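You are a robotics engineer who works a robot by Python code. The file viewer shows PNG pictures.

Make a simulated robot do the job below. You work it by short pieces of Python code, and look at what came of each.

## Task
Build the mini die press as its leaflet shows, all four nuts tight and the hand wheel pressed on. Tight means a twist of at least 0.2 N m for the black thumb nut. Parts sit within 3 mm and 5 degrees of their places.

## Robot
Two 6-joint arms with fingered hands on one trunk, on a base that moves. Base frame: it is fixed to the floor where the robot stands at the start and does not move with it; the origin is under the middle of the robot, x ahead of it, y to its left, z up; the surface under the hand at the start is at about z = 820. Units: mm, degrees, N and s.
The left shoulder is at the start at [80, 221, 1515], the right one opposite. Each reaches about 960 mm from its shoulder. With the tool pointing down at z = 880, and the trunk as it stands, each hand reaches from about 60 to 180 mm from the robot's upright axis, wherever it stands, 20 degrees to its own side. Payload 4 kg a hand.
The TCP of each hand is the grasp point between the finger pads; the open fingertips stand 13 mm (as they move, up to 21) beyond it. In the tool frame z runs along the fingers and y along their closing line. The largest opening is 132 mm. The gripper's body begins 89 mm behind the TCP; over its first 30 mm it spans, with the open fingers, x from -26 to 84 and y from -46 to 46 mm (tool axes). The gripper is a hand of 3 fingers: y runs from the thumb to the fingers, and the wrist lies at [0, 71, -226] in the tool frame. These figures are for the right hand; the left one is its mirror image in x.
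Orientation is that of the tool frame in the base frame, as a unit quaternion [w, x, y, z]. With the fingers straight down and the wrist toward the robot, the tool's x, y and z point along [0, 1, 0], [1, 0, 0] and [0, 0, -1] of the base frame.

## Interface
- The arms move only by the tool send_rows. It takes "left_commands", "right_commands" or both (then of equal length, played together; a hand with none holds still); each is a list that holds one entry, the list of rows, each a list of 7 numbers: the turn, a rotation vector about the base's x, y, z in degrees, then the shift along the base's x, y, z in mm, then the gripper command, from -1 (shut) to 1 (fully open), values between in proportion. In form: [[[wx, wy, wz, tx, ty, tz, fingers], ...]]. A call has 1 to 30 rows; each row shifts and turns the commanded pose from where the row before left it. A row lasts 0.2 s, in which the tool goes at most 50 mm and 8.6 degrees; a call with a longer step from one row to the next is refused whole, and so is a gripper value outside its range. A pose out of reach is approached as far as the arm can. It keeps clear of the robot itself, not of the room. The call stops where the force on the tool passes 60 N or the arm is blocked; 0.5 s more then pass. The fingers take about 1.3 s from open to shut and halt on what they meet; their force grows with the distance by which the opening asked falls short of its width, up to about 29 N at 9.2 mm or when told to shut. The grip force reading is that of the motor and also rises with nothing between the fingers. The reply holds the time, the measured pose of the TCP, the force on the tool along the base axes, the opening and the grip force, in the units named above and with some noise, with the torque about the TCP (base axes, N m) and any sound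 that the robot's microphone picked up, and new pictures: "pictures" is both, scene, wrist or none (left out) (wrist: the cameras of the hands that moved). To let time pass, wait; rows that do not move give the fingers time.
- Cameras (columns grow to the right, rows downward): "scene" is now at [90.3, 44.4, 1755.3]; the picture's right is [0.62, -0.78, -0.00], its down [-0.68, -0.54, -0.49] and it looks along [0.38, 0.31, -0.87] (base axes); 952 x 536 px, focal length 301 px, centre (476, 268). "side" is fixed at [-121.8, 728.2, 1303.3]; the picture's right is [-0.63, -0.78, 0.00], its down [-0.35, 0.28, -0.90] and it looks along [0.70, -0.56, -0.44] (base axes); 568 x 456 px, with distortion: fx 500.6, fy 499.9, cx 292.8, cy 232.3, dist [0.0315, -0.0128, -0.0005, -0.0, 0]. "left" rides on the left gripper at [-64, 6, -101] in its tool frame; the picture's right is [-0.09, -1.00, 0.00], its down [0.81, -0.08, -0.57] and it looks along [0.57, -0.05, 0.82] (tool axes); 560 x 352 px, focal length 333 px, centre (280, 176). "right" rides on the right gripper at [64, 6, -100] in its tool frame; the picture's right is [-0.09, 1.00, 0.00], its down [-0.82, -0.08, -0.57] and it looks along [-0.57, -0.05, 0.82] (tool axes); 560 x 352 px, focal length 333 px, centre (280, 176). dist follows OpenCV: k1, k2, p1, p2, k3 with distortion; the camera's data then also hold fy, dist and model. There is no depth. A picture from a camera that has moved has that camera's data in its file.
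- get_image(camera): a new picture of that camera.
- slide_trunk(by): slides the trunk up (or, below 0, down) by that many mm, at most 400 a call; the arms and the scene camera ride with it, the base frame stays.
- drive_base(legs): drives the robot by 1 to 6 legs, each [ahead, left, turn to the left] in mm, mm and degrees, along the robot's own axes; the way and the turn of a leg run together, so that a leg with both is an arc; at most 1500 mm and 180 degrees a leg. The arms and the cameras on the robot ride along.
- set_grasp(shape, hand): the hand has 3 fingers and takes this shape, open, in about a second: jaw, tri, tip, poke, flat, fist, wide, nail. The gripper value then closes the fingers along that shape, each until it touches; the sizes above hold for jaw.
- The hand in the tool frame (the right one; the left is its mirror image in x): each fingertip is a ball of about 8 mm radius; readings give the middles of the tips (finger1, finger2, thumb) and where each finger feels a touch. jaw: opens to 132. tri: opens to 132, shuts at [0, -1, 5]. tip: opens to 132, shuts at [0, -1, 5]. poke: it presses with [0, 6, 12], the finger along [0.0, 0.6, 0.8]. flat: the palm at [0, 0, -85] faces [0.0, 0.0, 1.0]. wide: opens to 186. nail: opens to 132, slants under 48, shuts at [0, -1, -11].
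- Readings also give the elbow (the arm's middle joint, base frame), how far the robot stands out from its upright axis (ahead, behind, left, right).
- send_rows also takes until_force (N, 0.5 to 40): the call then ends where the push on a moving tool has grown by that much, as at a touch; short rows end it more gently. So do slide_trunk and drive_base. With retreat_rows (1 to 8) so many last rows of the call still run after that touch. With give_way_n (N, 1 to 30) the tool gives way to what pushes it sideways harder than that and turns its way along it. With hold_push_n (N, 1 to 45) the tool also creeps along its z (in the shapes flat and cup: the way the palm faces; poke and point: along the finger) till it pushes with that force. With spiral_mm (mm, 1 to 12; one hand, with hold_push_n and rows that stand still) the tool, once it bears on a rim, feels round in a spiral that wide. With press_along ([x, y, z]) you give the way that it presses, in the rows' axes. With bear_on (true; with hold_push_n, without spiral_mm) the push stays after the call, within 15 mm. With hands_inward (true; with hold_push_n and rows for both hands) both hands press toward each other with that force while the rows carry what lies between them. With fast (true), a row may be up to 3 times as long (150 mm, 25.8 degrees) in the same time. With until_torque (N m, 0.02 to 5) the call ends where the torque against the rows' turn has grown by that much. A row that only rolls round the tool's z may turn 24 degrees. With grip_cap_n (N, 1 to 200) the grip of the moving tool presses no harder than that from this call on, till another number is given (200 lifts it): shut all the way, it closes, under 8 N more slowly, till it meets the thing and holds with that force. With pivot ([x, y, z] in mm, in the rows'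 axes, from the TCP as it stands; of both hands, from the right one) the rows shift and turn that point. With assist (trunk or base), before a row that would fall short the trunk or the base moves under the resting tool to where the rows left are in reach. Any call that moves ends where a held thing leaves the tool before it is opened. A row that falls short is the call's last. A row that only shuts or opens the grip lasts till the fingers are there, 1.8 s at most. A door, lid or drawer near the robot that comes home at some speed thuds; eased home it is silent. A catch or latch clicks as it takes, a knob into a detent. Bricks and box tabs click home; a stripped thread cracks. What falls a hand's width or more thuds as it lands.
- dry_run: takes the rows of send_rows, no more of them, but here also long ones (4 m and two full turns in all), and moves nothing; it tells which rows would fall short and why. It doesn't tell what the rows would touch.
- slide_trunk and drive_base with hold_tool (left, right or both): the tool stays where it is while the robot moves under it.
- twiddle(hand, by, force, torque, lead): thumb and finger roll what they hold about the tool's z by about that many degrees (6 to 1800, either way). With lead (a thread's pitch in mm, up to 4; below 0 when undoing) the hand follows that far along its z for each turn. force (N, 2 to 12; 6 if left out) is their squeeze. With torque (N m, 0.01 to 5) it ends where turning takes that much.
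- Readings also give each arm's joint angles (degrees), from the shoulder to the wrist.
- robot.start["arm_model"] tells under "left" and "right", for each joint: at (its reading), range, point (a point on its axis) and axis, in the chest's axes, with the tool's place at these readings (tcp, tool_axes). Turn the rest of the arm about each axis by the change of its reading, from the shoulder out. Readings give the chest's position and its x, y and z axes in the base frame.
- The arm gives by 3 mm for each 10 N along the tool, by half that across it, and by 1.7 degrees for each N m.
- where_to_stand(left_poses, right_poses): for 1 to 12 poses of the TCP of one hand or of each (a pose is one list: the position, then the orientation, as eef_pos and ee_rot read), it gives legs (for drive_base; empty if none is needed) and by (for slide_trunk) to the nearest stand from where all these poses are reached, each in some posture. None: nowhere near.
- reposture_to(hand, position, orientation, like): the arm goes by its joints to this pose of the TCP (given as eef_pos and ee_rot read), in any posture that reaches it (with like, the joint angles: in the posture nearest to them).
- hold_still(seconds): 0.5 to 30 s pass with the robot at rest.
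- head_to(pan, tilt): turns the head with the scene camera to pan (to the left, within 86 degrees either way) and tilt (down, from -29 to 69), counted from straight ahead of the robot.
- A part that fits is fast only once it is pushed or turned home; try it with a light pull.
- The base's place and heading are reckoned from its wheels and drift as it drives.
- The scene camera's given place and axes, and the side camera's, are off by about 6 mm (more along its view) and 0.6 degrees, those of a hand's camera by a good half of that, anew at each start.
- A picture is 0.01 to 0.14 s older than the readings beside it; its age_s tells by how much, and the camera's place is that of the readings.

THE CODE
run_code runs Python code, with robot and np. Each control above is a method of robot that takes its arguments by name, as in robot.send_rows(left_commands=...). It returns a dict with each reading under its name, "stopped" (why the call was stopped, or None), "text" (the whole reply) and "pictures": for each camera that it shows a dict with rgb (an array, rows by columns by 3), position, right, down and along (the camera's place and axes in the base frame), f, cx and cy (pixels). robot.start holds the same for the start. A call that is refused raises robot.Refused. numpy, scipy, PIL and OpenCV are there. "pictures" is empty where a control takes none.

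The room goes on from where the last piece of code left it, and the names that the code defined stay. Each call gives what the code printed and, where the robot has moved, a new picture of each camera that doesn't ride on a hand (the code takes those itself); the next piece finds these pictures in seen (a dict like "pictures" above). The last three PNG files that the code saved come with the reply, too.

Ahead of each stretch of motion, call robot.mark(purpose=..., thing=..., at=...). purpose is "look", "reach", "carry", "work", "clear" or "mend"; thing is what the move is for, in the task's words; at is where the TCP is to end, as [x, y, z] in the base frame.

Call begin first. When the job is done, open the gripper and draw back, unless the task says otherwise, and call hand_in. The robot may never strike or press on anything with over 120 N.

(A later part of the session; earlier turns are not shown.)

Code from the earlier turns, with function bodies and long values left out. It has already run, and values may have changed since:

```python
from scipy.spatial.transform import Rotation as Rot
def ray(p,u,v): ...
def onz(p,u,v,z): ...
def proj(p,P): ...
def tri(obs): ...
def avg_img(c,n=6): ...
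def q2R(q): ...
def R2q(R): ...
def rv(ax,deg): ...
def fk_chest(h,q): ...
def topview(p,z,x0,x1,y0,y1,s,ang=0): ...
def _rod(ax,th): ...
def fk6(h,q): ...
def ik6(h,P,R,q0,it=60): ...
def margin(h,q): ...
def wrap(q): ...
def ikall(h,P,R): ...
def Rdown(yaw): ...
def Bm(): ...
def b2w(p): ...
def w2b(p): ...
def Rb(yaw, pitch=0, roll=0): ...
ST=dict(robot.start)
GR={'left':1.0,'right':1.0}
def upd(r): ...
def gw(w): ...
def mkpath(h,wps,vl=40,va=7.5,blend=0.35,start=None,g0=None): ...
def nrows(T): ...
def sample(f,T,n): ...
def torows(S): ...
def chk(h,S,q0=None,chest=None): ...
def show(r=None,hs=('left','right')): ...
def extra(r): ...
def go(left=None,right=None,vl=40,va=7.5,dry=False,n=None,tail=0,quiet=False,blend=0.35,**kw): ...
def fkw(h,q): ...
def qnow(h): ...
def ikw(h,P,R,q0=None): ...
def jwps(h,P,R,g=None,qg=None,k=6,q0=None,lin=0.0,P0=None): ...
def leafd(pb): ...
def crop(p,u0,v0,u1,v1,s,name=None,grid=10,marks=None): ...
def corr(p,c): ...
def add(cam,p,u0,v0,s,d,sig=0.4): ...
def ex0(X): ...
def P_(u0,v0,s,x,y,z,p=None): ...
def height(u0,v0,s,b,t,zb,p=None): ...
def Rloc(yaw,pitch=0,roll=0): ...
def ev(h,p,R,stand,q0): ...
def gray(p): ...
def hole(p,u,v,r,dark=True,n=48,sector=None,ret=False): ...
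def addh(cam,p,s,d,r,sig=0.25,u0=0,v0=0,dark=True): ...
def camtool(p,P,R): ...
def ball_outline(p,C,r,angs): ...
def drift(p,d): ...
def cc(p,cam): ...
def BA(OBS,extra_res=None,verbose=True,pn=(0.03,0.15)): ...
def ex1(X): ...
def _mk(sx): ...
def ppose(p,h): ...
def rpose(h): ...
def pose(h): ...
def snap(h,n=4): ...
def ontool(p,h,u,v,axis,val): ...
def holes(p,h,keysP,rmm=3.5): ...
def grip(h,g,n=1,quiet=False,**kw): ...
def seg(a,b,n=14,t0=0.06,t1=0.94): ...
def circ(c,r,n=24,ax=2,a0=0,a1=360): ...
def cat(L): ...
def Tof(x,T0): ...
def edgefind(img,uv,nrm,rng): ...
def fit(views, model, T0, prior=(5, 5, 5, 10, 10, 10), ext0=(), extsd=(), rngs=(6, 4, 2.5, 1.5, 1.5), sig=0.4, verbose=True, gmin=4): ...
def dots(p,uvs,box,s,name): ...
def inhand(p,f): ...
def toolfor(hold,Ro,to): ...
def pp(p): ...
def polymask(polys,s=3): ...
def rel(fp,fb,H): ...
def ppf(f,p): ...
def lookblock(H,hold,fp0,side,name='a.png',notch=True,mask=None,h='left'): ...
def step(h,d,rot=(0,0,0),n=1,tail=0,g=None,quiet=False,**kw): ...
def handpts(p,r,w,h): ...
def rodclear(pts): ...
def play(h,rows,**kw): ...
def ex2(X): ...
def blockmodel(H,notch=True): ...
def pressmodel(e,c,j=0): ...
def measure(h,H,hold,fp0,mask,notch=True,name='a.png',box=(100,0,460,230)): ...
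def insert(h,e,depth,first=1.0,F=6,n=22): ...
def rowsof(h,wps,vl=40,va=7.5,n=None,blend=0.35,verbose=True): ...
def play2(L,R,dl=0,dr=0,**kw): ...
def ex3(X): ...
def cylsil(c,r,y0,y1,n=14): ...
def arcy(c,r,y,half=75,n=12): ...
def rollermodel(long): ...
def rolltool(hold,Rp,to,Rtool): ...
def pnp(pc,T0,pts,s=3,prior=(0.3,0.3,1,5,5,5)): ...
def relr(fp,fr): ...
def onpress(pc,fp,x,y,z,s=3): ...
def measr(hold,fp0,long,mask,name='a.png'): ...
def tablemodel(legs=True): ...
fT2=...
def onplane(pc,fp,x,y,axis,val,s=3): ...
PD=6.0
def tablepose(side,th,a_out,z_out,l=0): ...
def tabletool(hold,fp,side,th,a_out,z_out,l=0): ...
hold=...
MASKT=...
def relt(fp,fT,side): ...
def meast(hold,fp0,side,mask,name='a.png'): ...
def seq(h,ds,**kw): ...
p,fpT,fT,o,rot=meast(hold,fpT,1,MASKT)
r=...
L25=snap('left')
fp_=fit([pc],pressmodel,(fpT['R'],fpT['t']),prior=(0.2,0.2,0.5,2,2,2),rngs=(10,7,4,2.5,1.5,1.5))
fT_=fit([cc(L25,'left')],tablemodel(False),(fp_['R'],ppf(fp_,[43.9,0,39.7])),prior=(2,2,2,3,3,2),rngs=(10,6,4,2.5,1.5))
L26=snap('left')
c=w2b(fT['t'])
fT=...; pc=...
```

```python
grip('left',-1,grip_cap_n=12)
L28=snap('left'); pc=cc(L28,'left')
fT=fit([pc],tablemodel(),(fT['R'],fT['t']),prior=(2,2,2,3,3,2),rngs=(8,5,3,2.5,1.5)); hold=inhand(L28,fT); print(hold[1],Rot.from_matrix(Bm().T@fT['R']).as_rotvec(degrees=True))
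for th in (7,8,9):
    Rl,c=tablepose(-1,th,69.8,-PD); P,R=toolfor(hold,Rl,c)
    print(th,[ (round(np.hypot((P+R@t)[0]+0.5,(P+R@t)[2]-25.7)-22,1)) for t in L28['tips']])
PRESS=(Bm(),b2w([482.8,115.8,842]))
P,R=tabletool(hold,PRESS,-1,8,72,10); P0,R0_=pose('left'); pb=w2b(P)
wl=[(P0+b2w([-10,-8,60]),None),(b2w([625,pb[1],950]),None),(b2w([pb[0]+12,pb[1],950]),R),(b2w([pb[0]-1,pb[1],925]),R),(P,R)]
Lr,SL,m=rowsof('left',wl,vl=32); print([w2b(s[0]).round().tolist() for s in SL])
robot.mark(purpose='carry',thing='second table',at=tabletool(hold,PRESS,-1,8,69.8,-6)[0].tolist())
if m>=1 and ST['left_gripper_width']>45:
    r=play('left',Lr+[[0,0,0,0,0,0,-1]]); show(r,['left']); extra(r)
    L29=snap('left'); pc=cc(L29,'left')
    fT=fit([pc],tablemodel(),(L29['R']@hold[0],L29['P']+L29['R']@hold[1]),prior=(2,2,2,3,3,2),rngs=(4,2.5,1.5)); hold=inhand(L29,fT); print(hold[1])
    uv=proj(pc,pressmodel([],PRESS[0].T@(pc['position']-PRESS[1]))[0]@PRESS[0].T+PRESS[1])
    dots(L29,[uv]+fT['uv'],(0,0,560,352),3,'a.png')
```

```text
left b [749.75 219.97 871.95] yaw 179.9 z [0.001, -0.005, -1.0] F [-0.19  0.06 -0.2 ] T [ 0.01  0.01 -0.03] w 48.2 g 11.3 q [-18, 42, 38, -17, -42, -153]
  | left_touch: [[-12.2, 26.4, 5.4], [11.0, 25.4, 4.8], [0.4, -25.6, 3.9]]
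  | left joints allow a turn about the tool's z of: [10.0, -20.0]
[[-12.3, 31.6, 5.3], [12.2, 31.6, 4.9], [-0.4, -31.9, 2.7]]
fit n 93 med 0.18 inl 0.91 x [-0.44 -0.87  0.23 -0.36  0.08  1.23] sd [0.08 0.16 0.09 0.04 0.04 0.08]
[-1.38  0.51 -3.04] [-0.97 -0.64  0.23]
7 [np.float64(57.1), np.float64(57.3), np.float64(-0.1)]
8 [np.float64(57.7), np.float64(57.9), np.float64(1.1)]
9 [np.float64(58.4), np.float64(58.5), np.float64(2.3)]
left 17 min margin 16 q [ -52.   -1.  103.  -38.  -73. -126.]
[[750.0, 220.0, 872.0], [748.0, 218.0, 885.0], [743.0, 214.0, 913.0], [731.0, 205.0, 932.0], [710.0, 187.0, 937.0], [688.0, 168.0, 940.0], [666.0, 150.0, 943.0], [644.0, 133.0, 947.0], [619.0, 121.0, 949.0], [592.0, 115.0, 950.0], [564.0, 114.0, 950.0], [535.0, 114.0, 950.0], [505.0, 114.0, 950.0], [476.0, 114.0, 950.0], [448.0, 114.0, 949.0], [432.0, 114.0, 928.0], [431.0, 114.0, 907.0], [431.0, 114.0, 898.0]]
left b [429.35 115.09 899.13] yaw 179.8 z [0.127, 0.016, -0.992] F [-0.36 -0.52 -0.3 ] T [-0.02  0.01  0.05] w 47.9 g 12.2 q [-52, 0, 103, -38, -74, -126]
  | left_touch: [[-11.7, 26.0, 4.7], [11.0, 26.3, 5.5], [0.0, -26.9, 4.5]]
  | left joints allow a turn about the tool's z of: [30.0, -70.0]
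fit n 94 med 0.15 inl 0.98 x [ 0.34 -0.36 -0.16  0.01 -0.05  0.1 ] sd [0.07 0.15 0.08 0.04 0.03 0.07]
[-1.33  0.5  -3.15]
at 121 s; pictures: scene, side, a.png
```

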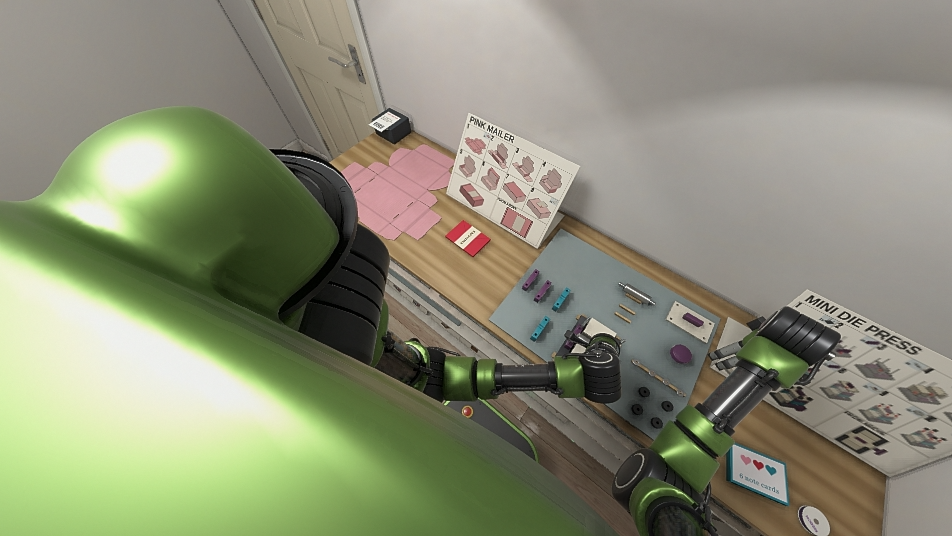

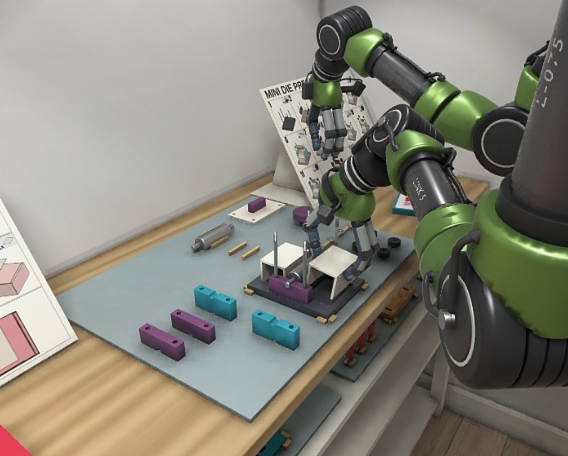

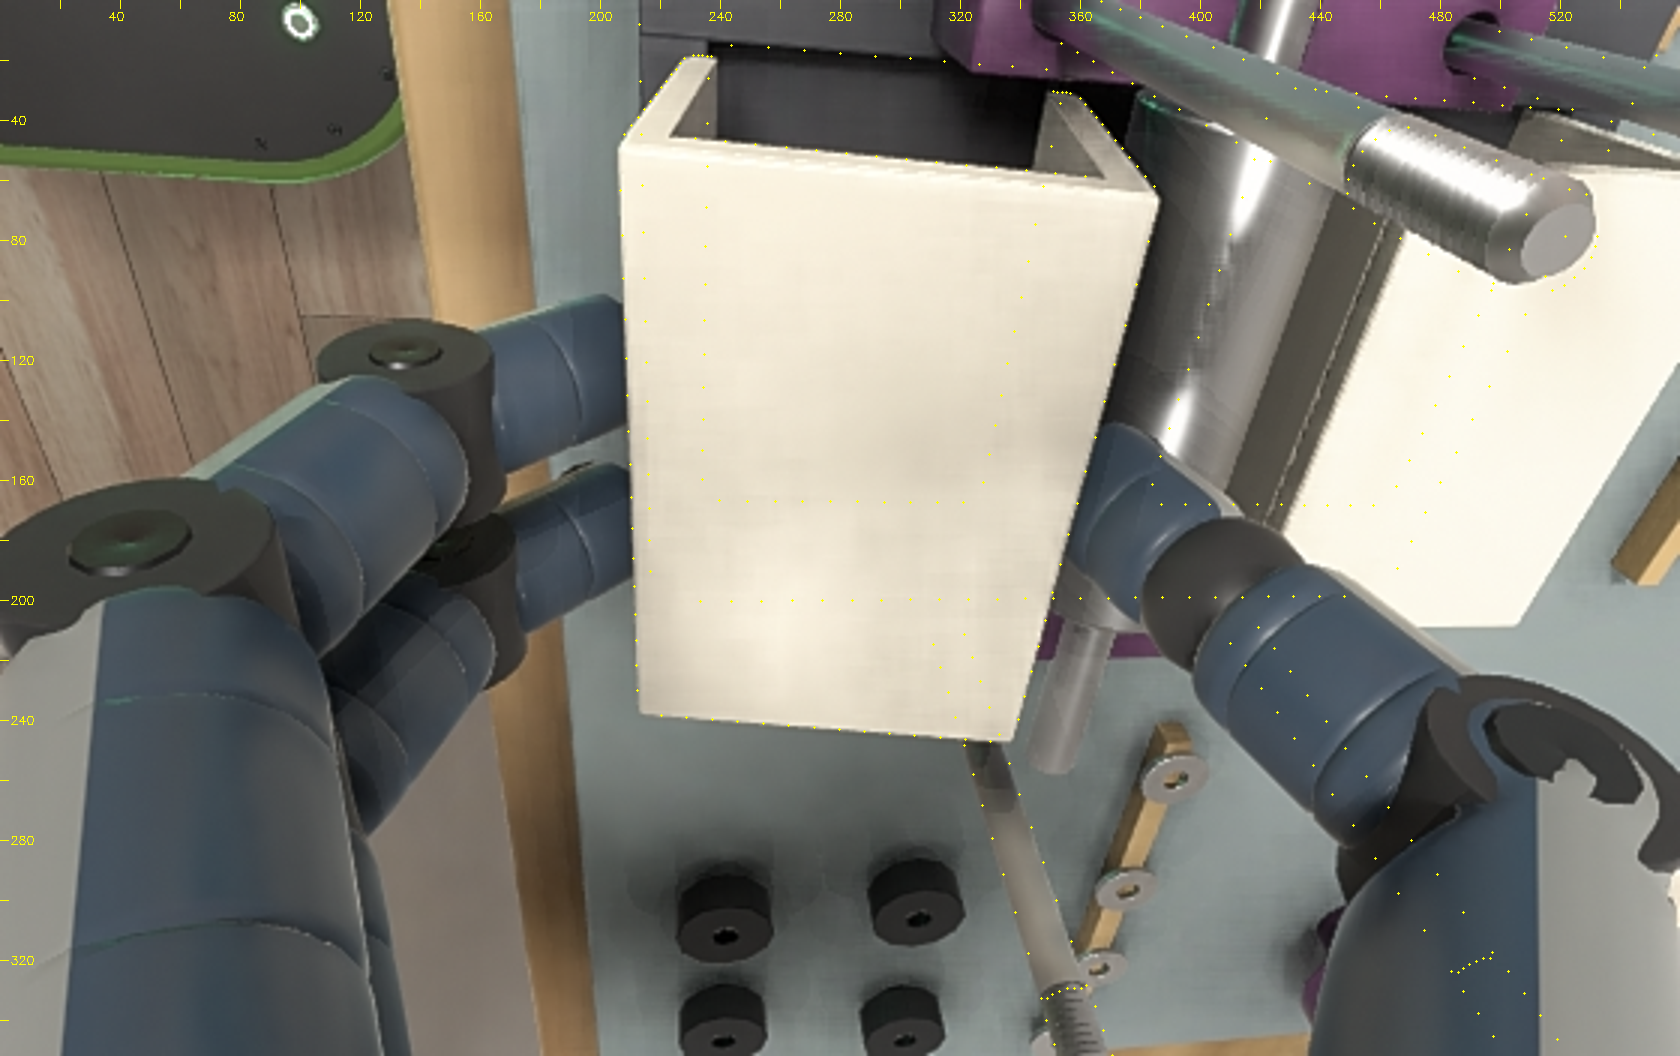

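```python
MASKT2=MASKT|polymask([[(1140,90),(1330,200),(1480,290),(1600,280),(1600,160),(1680,160),(1680,700),(1060,660)]])
pc['mask']=MASKT2
fpT=fit([pc],pressmodel,PRESS,prior=(0.2,0.2,0.5,2,2,2),rngs=(6,4,3,2,1.5,1.5)); print(w2b(fpT['t']))
o,rot=relt(fpT,fT,-1)
dots(L29,fpT['uv']+fT['uv'],(180,0,560,352),3,'b.png')
dr=np.array([0,-8.6,0])-rot; 
d=np.array([-68.6,0,2.6])-o-np.cross(np.radians(dr),[-20,0,-47])
print(d,dr)
if np.abs(d[:2]).max()<7:
    step('left',d,dr,n=2,tail=1)
    p,fpT,fT,o,rot=meast(hold,fpT,-1,MASKT2)
```

```text
fit n 96 med 0.35 inl 0.78 x [-0.23 -0.22 -0.03 -0.19  0.39  0.39] sd [0.04 0.06 0.04 0.09 0.06 0.14]
[482.61 116.19 842.39]
outer leg L [-73.44  38.62  11.69] R [-73.28 -37.47  10.6 ] mid [-73.36   0.58  11.14] rot [ 0.83 -8.    0.06]
[ 4.27  0.08 -8.34] [-0.83 -0.6  -0.06]
left b [434.9  113.44 890.56] yaw 179.9 z [0.134, 0.002, -0.991] F [-0.6   0.07 -0.8 ] T [0.03 0.01 0.  ] w 47.9 g 12.0 q [-52, -1, 101, -38, -71, -125]
  | left_touch: [[-12.2, 24.6, 5.4], [11.6, 26.3, 4.9], [-0.3, -26.2, 4.3]]
  | left joints allow a turn about the tool's z of: [30.0, -70.0]
fit n 94 med 0.14 inl 0.99 x [ 0.    0.04 -0.02 -0.02  0.01  0.03] sd [0.07 0.17 0.08 0.04 0.03 0.07]
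fit n 68 med 0.29 inl 0.82 x [-0.05 -0.02 -0.04  0.6  -1.28  0.08] sd [0.04 0.05 0.04 0.07 0.05 0.14]
outer leg L [-68.24  37.62   2.4 ] R [-68.07 -38.48   2.3 ] mid [-68.16  -0.43   2.35] rot [ 0.09 -8.37  0.13]
at 122 s; pictures: scene, side, b.png, a.png
```

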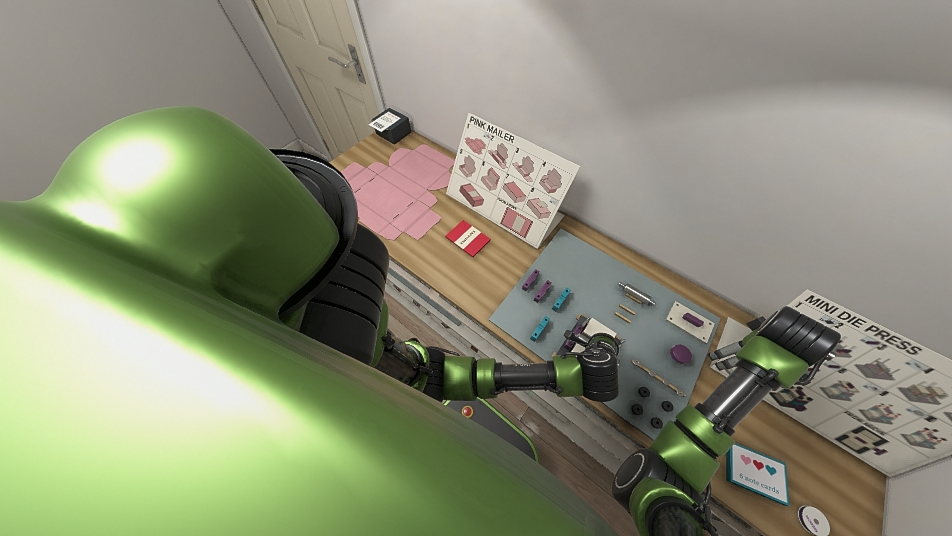

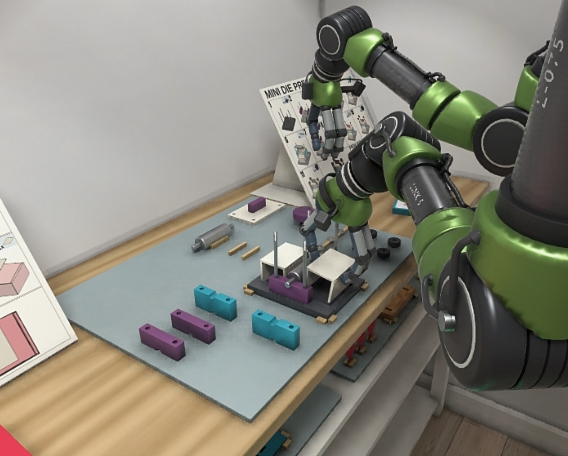

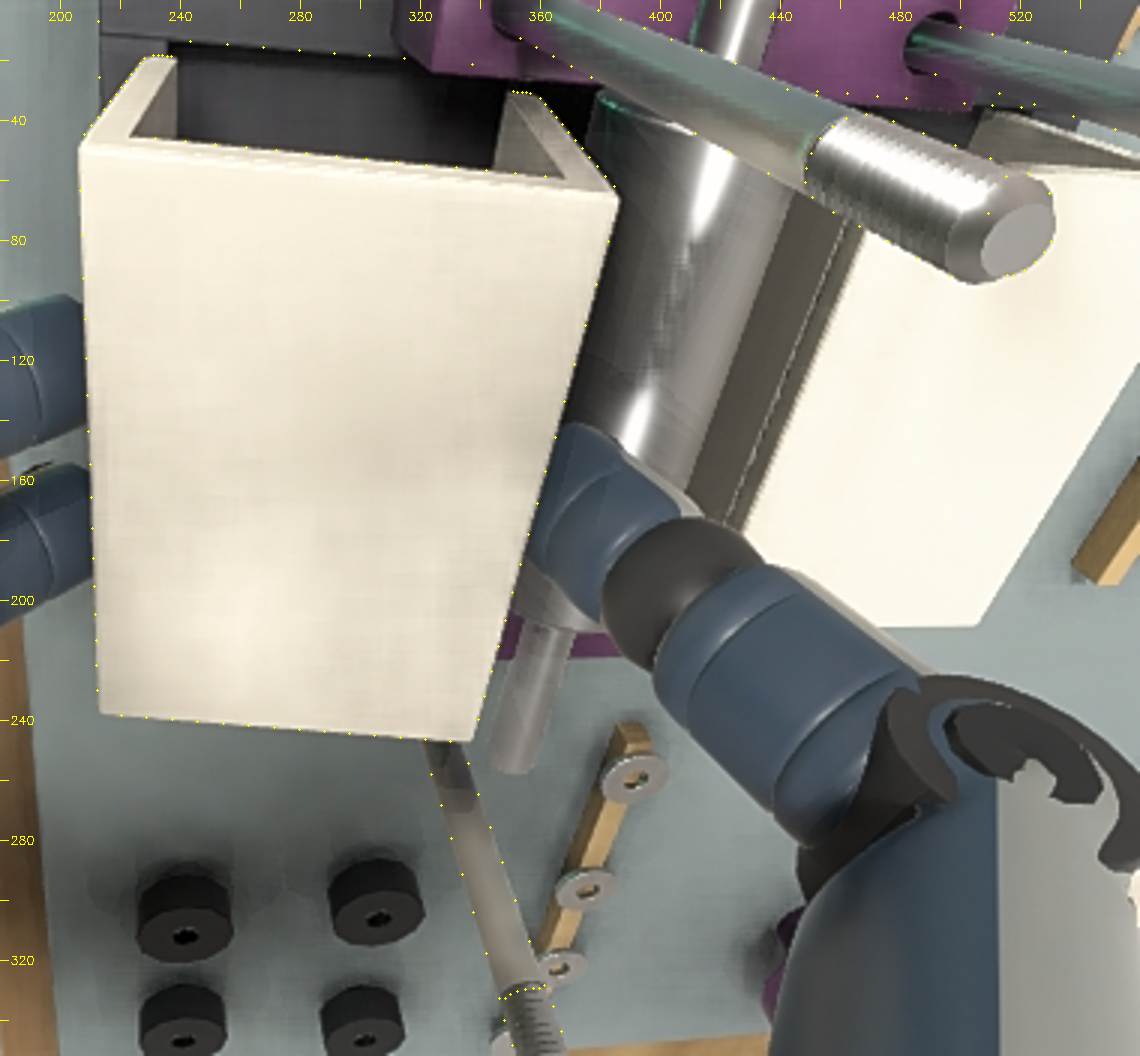

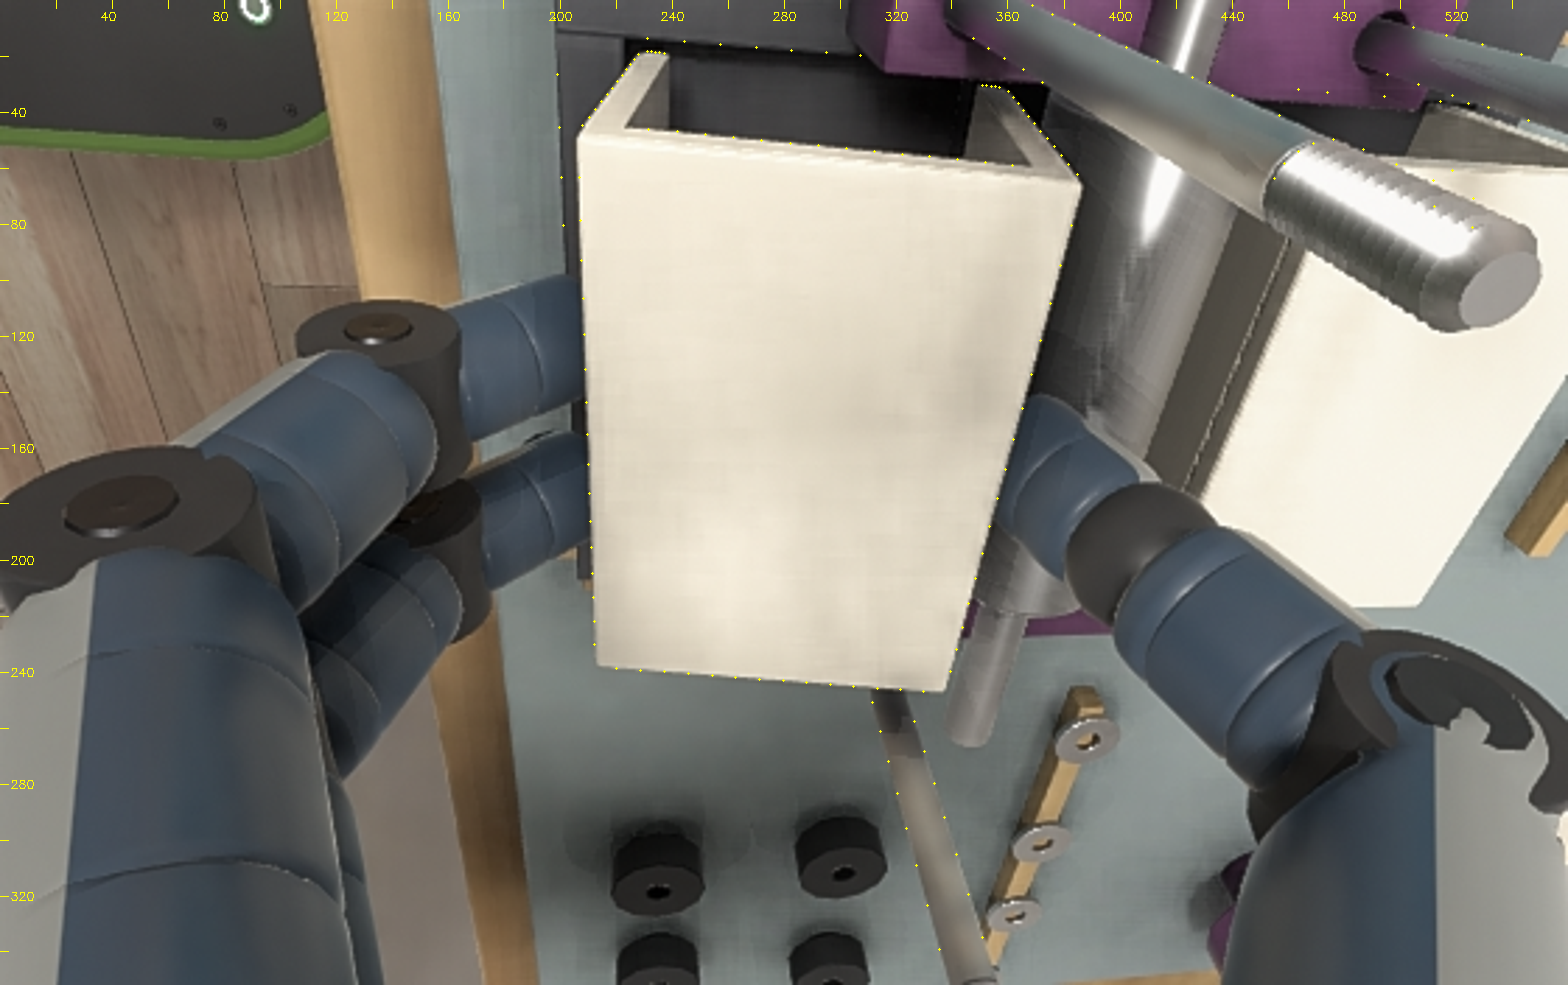

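```python
seq('left',[[-0.3,0.45,-1.5],[-0.2,0,-1.7],[-0.3,0,-1.8],[-0.5,0,-1.8],[-0.5,0,-1.3],[-0.2,0,-0.6],[0,0,0]],until_force=3)
p,fpT,fT,o,rot=meast(hold,fpT,-1,MASKT2)
```

```text
STOPPED: stopped in row 5 (left hand): the force on the tool changed by as much as was asked; the commanded pose now lies on the row's line, as far along as the tool got
left b [433.5  114.61 885.83] yaw 180.0 z [0.135, 0.003, -0.991] F [-0.06 -0.19 -0.6 ] T [-0.01  0.02 -0.01] w 47.4 g 11.8 q [-52, -1, 101, -38, -71, -124]
  | left_touch: [[-11.7, 26.1, 5.2], [10.7, 26.1, 5.4], [-0.1, -25.9, 4.3]]
  | left joints allow a turn about the tool's z of: [30.0, -70.0]
  | stopped in row 5 (left hand): the force on the tool changed by as much as was asked; the commanded pose now lies on the row's line, as far along as the tool got
fit n 94 med 0.17 inl 0.98 x [ 0.    0.48  0.    0.51  0.02 -0.15] sd [0.08 0.18 0.09 0.04 0.04 0.08]
fit n 66 med 0.31 inl 0.76 x [ 0.05 -0.01  0.09 -1.04  1.35  0.61] sd [0.04 0.09 0.05 0.08 0.06 0.23]
outer leg L [-68.4   37.58  -2.89] R [-68.24 -38.52  -2.96] mid [-68.32  -0.47  -2.92] rot [ 0.07 -7.98  0.12]
at 123 s; pictures: scene, side, a.png
```

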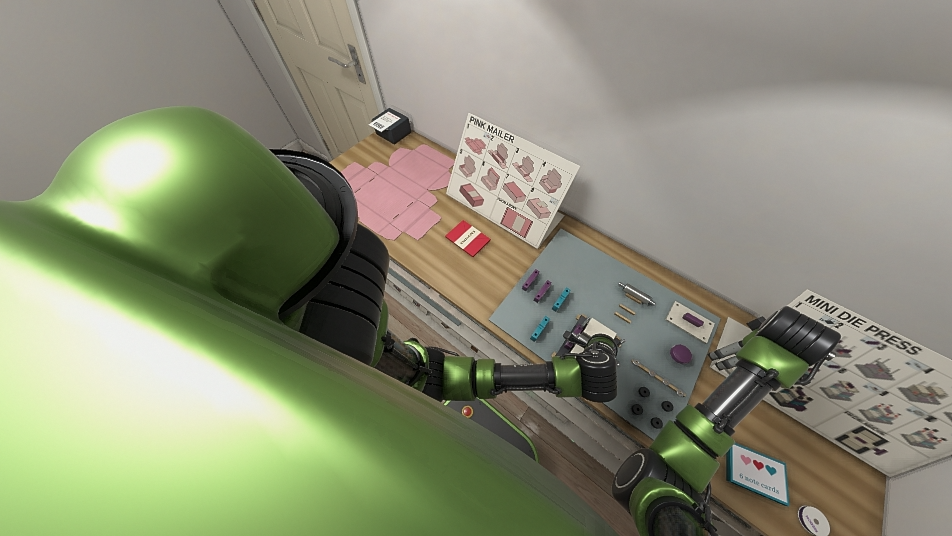

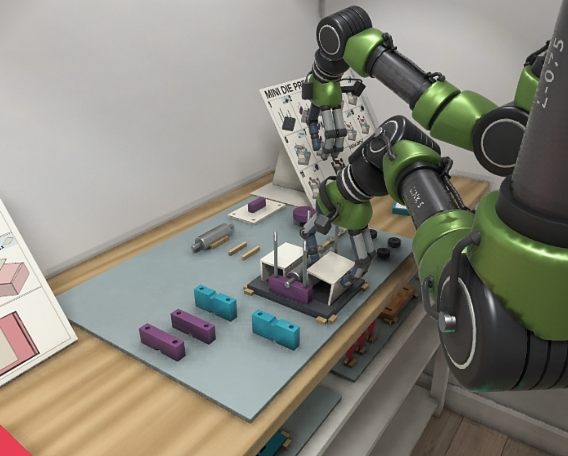

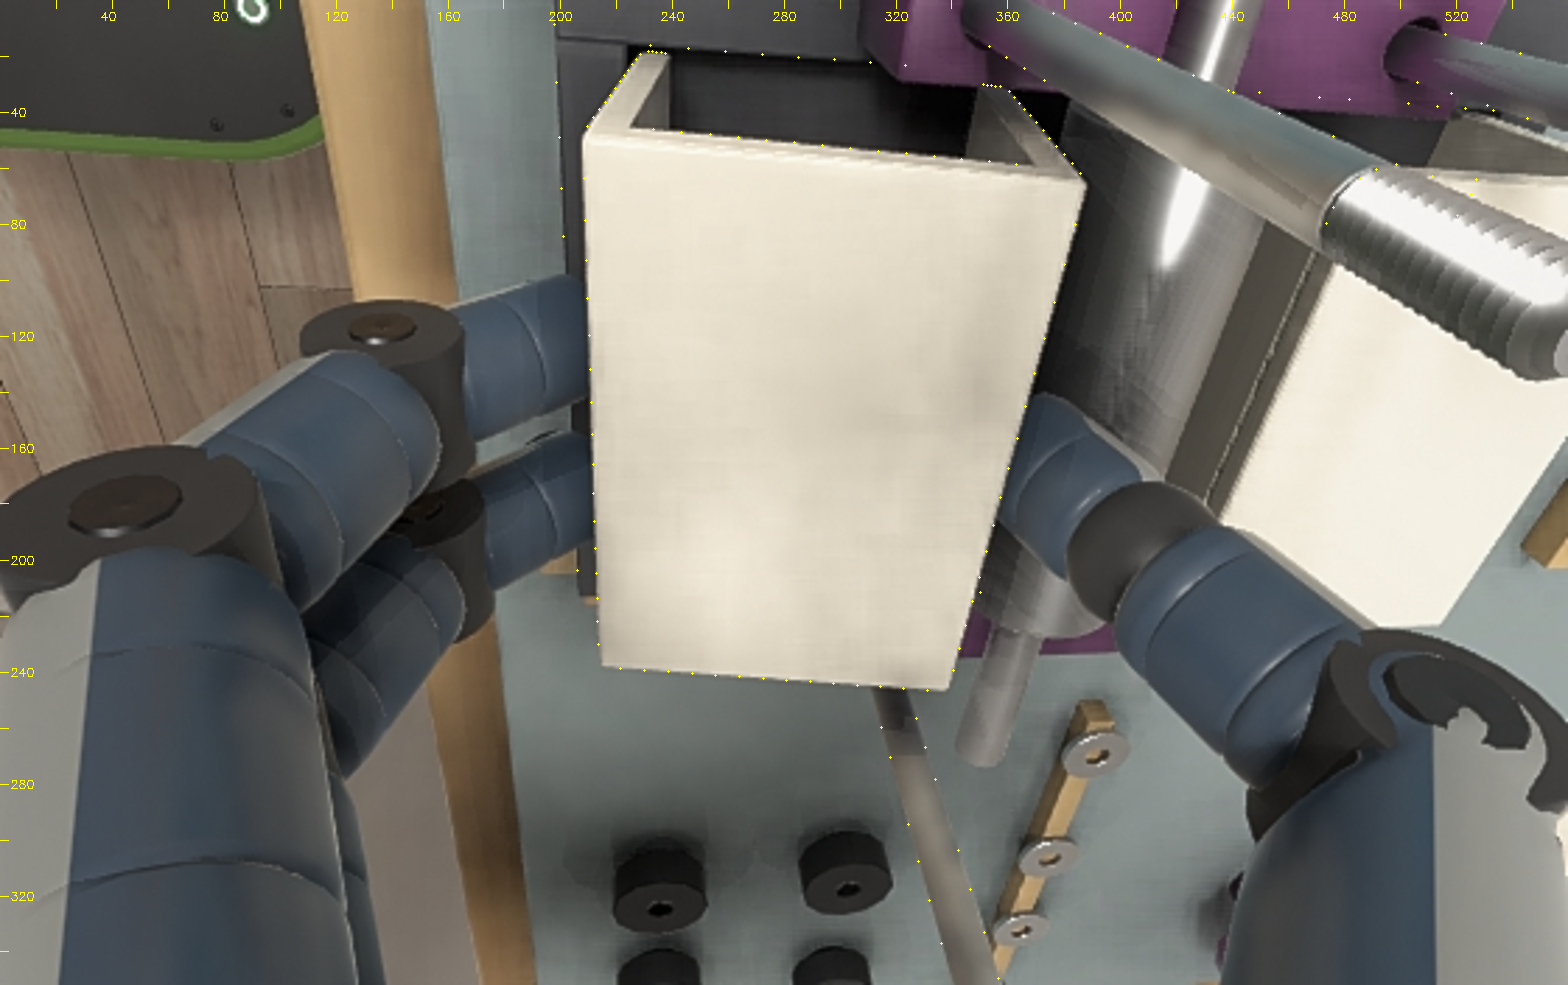

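```python
g=GR['left']
rows=[[*map(float,b2w([0,-1,0])),*map(float,b2w([-1.5,0.1,-0.3])),g],[*map(float,b2w([0,-1,0])),*map(float,b2w([-1.4,0,-0.8])),g],[0,0,0,*map(float,b2w([-0.2,0,-1.2])),g],[0,0,0,0,0,0,g]]
r=play('left',rows,until_force=3.5); show(r,['left']); extra(r)
p,fpT,fT,o,rot=meast(hold,fpT,-1,MASKT2)
```

```text
left b [433.07 113.94 885.16] yaw -180.0 z [0.174, -0.001, -0.985] F [ 0.59  0.24 -0.6 ] T [-0.01 -0.04 -0.01] w 47.4 g 12.0 q [-53, -2, 101, -41, -69, -122]
  | left_touch: [[-12.2, 25.8, 5.1], [11.1, 26.3, 4.8], [-0.1, -25.9, 3.5]]
  | left joints allow a turn about the tool's z of: [40.0, -70.0]
fit n 94 med 0.18 inl 0.98 x [ 0.09  0.44  0.08  0.51  0.03 -0.14] sd [0.08 0.16 0.09 0.04 0.04 0.08]
fit n 66 med 0.23 inl 0.86 x [ 0.02 -0.1  -0.05  1.74 -0.52  0.23] sd [0.05 0.07 0.04 0.07 0.06 0.16]
outer leg L [-68.83  37.22  -4.55] R [-68.53 -38.88  -4.37] mid [-68.68  -0.83  -4.46] rot [ -0.12 -10.14   0.23]
at 124 s; pictures: scene, side, a.png
```

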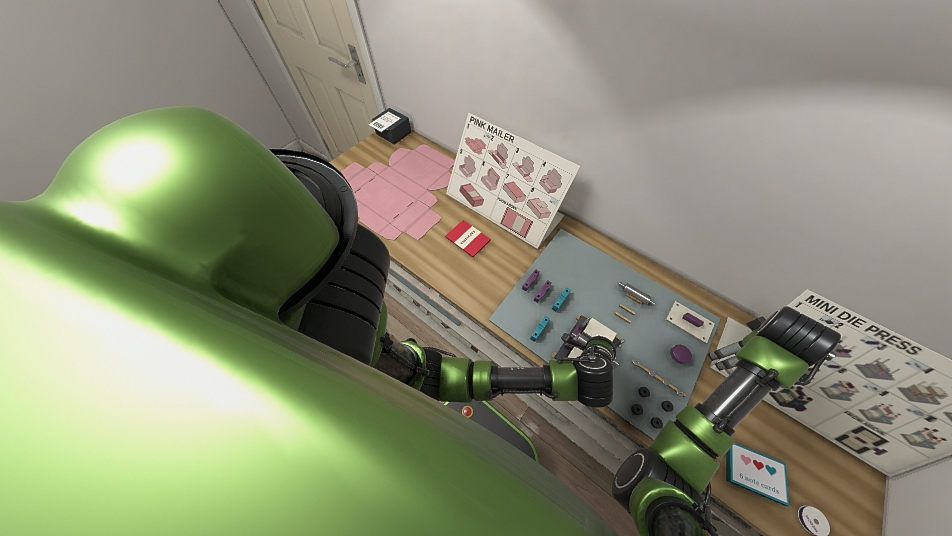

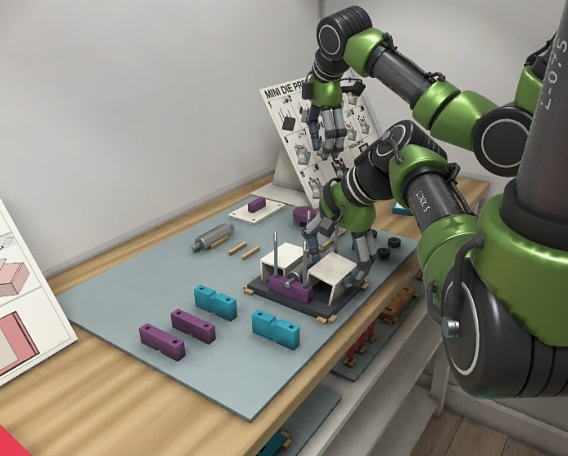

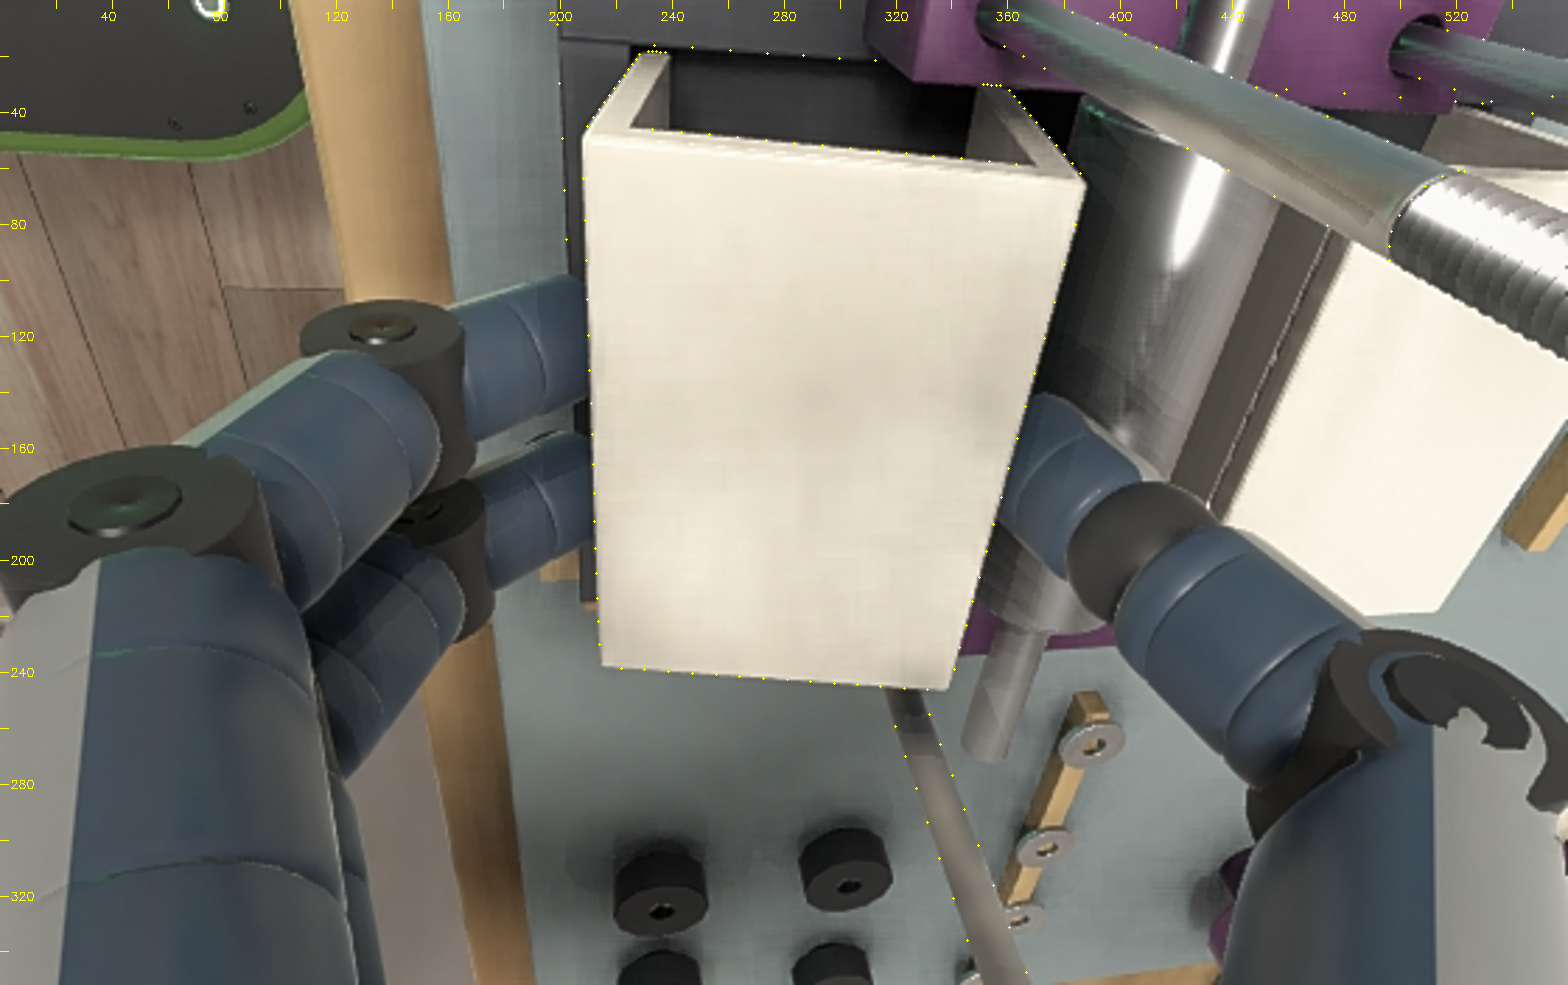

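```python
seq('left',[[-0.8,0.4,-0.9],[-0.7,0.1,-0.8],[0,0,0]],until_force=3.5)
p,fpT,fT,o,rot=meast(hold,fpT,-1,MASKT2,'b.png')
if o[0]<-69.2 and o[2]<-4.8:
    robot.mark(purpose='clear',thing='second table',at=(pose('left')[0]+[0,0,40]).tolist())
    grip('left',gw(59))
    r=play('left',[[0,0,0,*map(float,b2w([1,0,4])),gw(66)],[0,0,0,*map(float,b2w([0,0,8])),gw(68)],[0,0,0,*map(float,b2w([0,0,14])),gw(68)]]); show(r,['left']); extra(r)
    L30=snap('left'); pc=cc(L30,'left'); pc['mask']=MASKT2
    fp_=fit([pc],pressmodel,(fpT['R'],fpT['t']),prior=(0.2,0.2,0.5,2,2,2),rngs=(10,7,4,2.5,1.5,1.5))
    fT_=fit([cc(L30,'left')],tablemodel(False),(fp_['R'],ppf(fp_,[-43.9,0,39.7])),prior=(2,2,2,3,3,2),rngs=(10,6,4,2.5,1.5)); relt(fp_,fT_,-1)
    dots(L30,fp_['uv']+fT_['uv'],(0,0,560,352),2.8,'a.png')
```

```text
left b [431.08 114.45 881.87] yaw -180.0 z [0.172, -0.001, -0.985] F [ 0.97 -0.6   0.9 ] T [ 0.02 -0.02 -0.07] w 47.6 g 11.9 q [-53, -2, 101, -41, -69, -122]
  | left_touch: [[-11.8, 26.1, 5.3], [11.4, 24.6, 4.9], [0.2, -26.2, 4.0]]
  | left joints allow a turn about the tool's z of: [40.0, -70.0]
fit n 94 med 0.16 inl 0.98 x [-0.    0.33 -0.03  0.67 -0.01 -0.1 ] sd [0.09 0.16 0.1  0.04 0.04 0.08]
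fit n 64 med 0.21 inl 0.84 x [-0.09 -0.07  0.04 -1.02  0.43 -0.77] sd [0.05 0.06 0.04 0.09 0.05 0.13]
outer leg L [-69.57  37.32  -6.87] R [-69.44 -38.78  -6.75] mid [-69.51  -0.73  -6.81] rot [ -0.09 -10.09   0.1 ]
left b [429.24 113.92 881.27] yaw -179.9 z [0.173, -0.0, -0.985] F [-2.32  0.26  0.9 ] T [-0.04 -0.05  0.  ] w 57.1 g 0.1 q [-53, -2, 101, -41, -69, -122]
  | left_touch: [-, -, [-1.9, -39.9, 14.1]]
  | left joints allow a turn about the tool's z of: [40.0, -70.0]
[[-12.1, 36.8, 5.2], [11.5, 36.5, 4.8], [-0.7, -36.7, 4.2]]
left b [431.29 114.69 908.58] yaw -179.9 z [0.173, -0.0, -0.985] F [-0.54 -0.78 -0.5 ] T [0.   0.   0.02] w 68.3 g 0.1 q [-53, -2, 104, -40, -72, -125]
  | left joints allow a turn about the tool's z of: [30.0, -70.0]
fit n 103 med 0.45 inl 0.65 x [ 0.21  0.43 -0.08 -0.39 -0.31  0.34] sd [0.04 0.06 0.04 0.1  0.07 0.11]
fit n 99 med 0.35 inl 0.63 x [ 2.15 -2.88  0.35 -1.52  0.41  2.14] sd [0.18 0.3  0.1  0.07 0.06 0.16]
outer leg L [-69.42  40.02  -3.66] R [-68.88 -36.03  -6.5 ] mid [-69.15   1.99  -5.08] rot [ 2.15 -2.88  0.35]
at 128 s; pictures: scene, side, b.png, a.png
```

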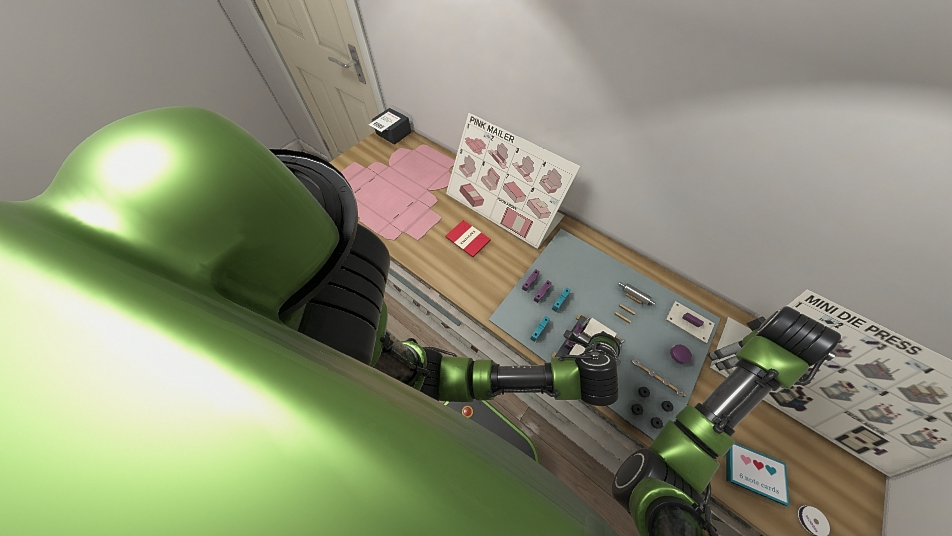

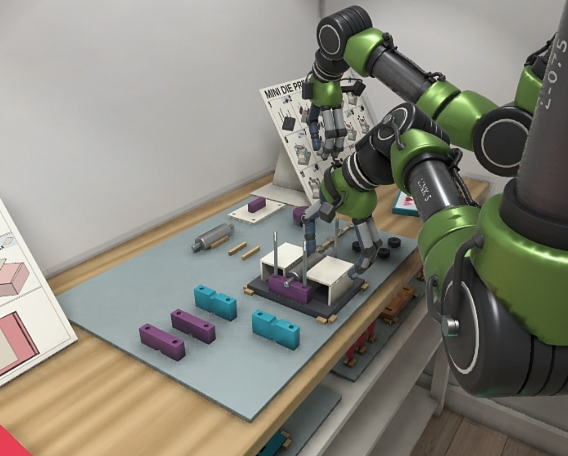

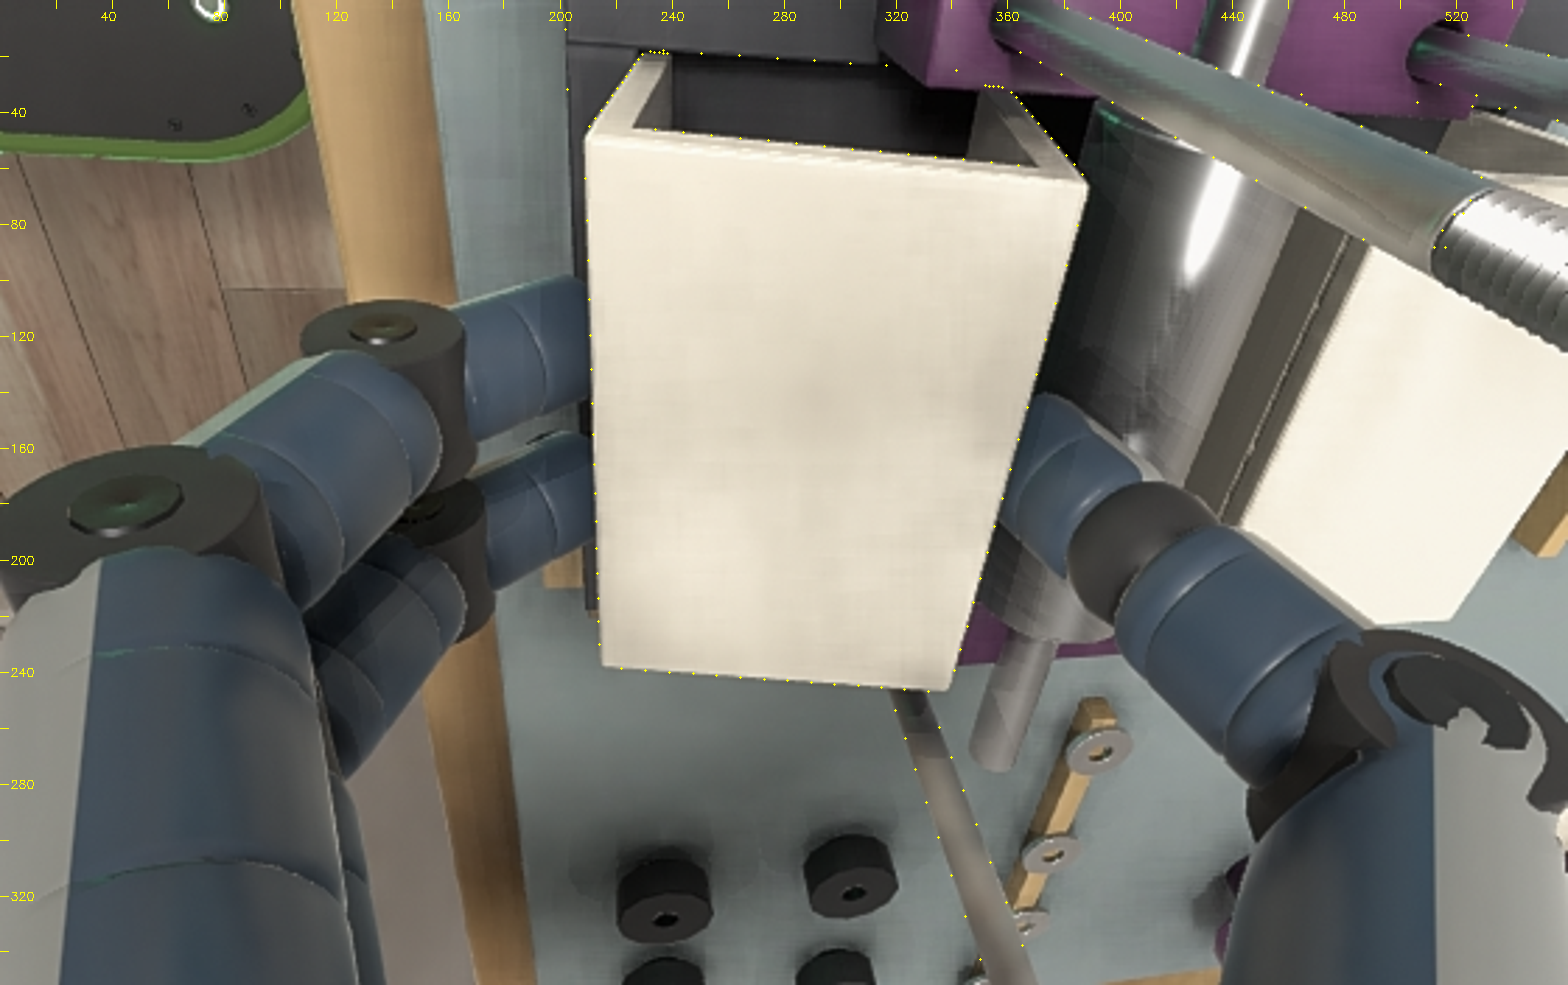

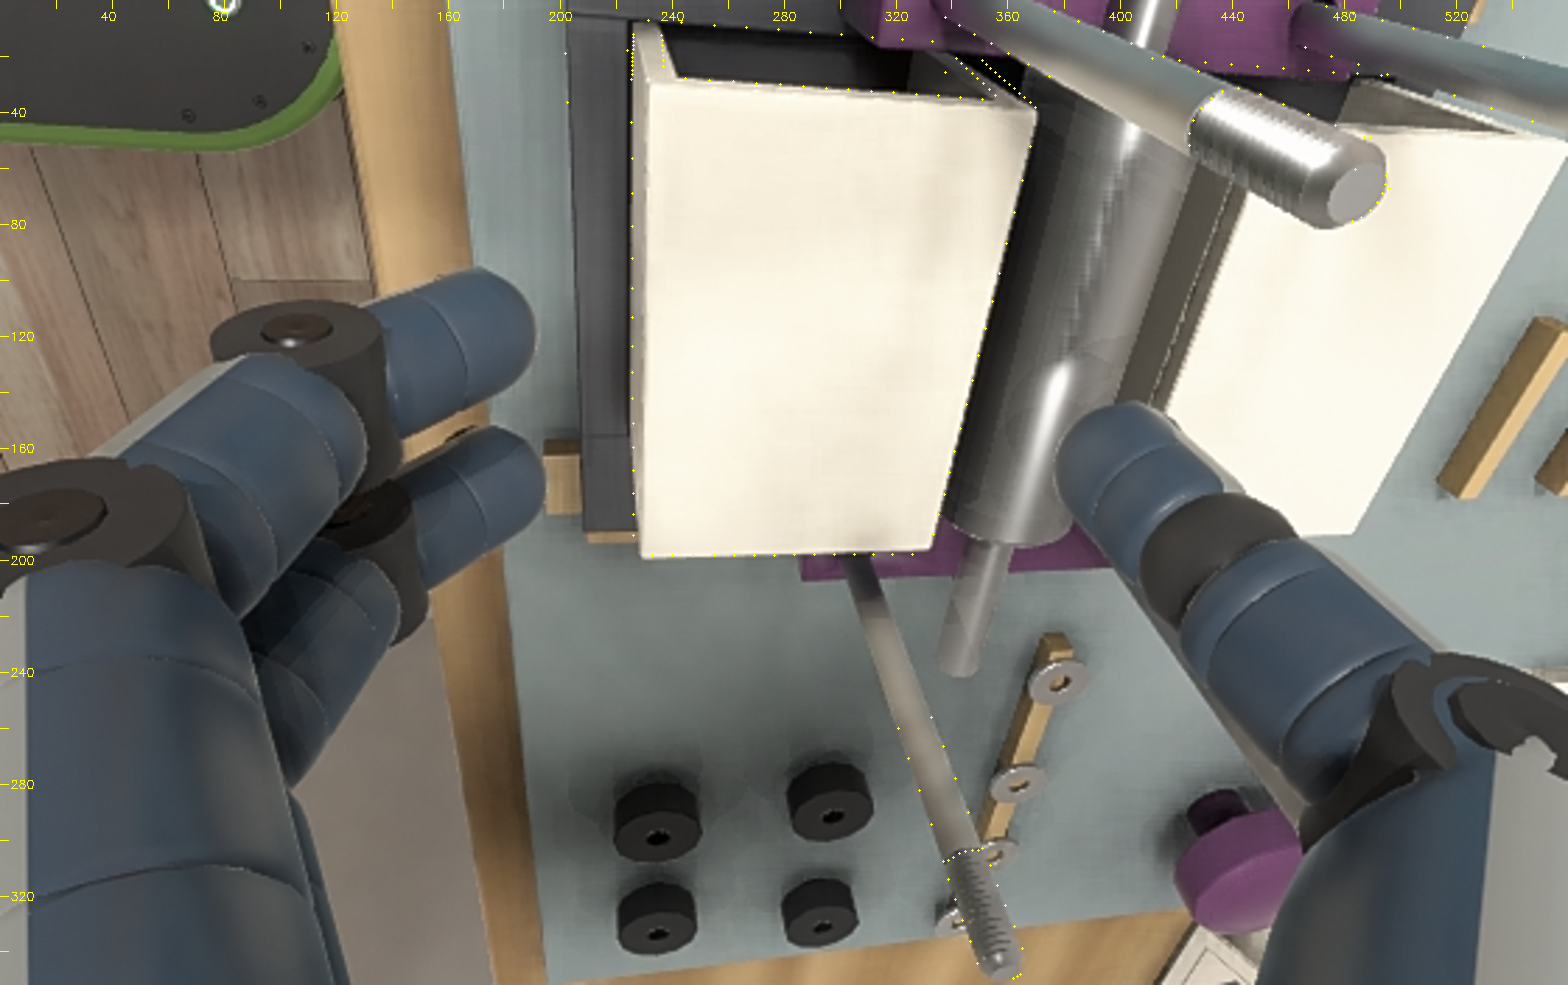

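```python
pc=cc(L30,'left')
for q in [(652,83),(1036,111),(642,558),(931,549),(1353,533)]: print(q,onplane(pc,fp_,*q,2,39.7,2.8))
print(onplane(pc,fp_,631,20,2,0,2.8),onplane(pc,fp_,584,531,2,0,2.8))
D3=snap('side'); crop(D3,235,215,385,330,9,'a.png');
```

```text
(652, 83) [-69.16  37.98  39.7 ]
(1036, 111) [-17.91  37.5   39.7 ]
(642, 558) [-69.76 -37.75  39.7 ]
(931, 549) [-18.02 -38.04  39.7 ]
(1353, 533) [ 70.45 -37.81  39.7 ]
[-70.12  38.63   0.  ] [-80.03 -62.3    0.  ]
at 128 s; pictures: a.png
```

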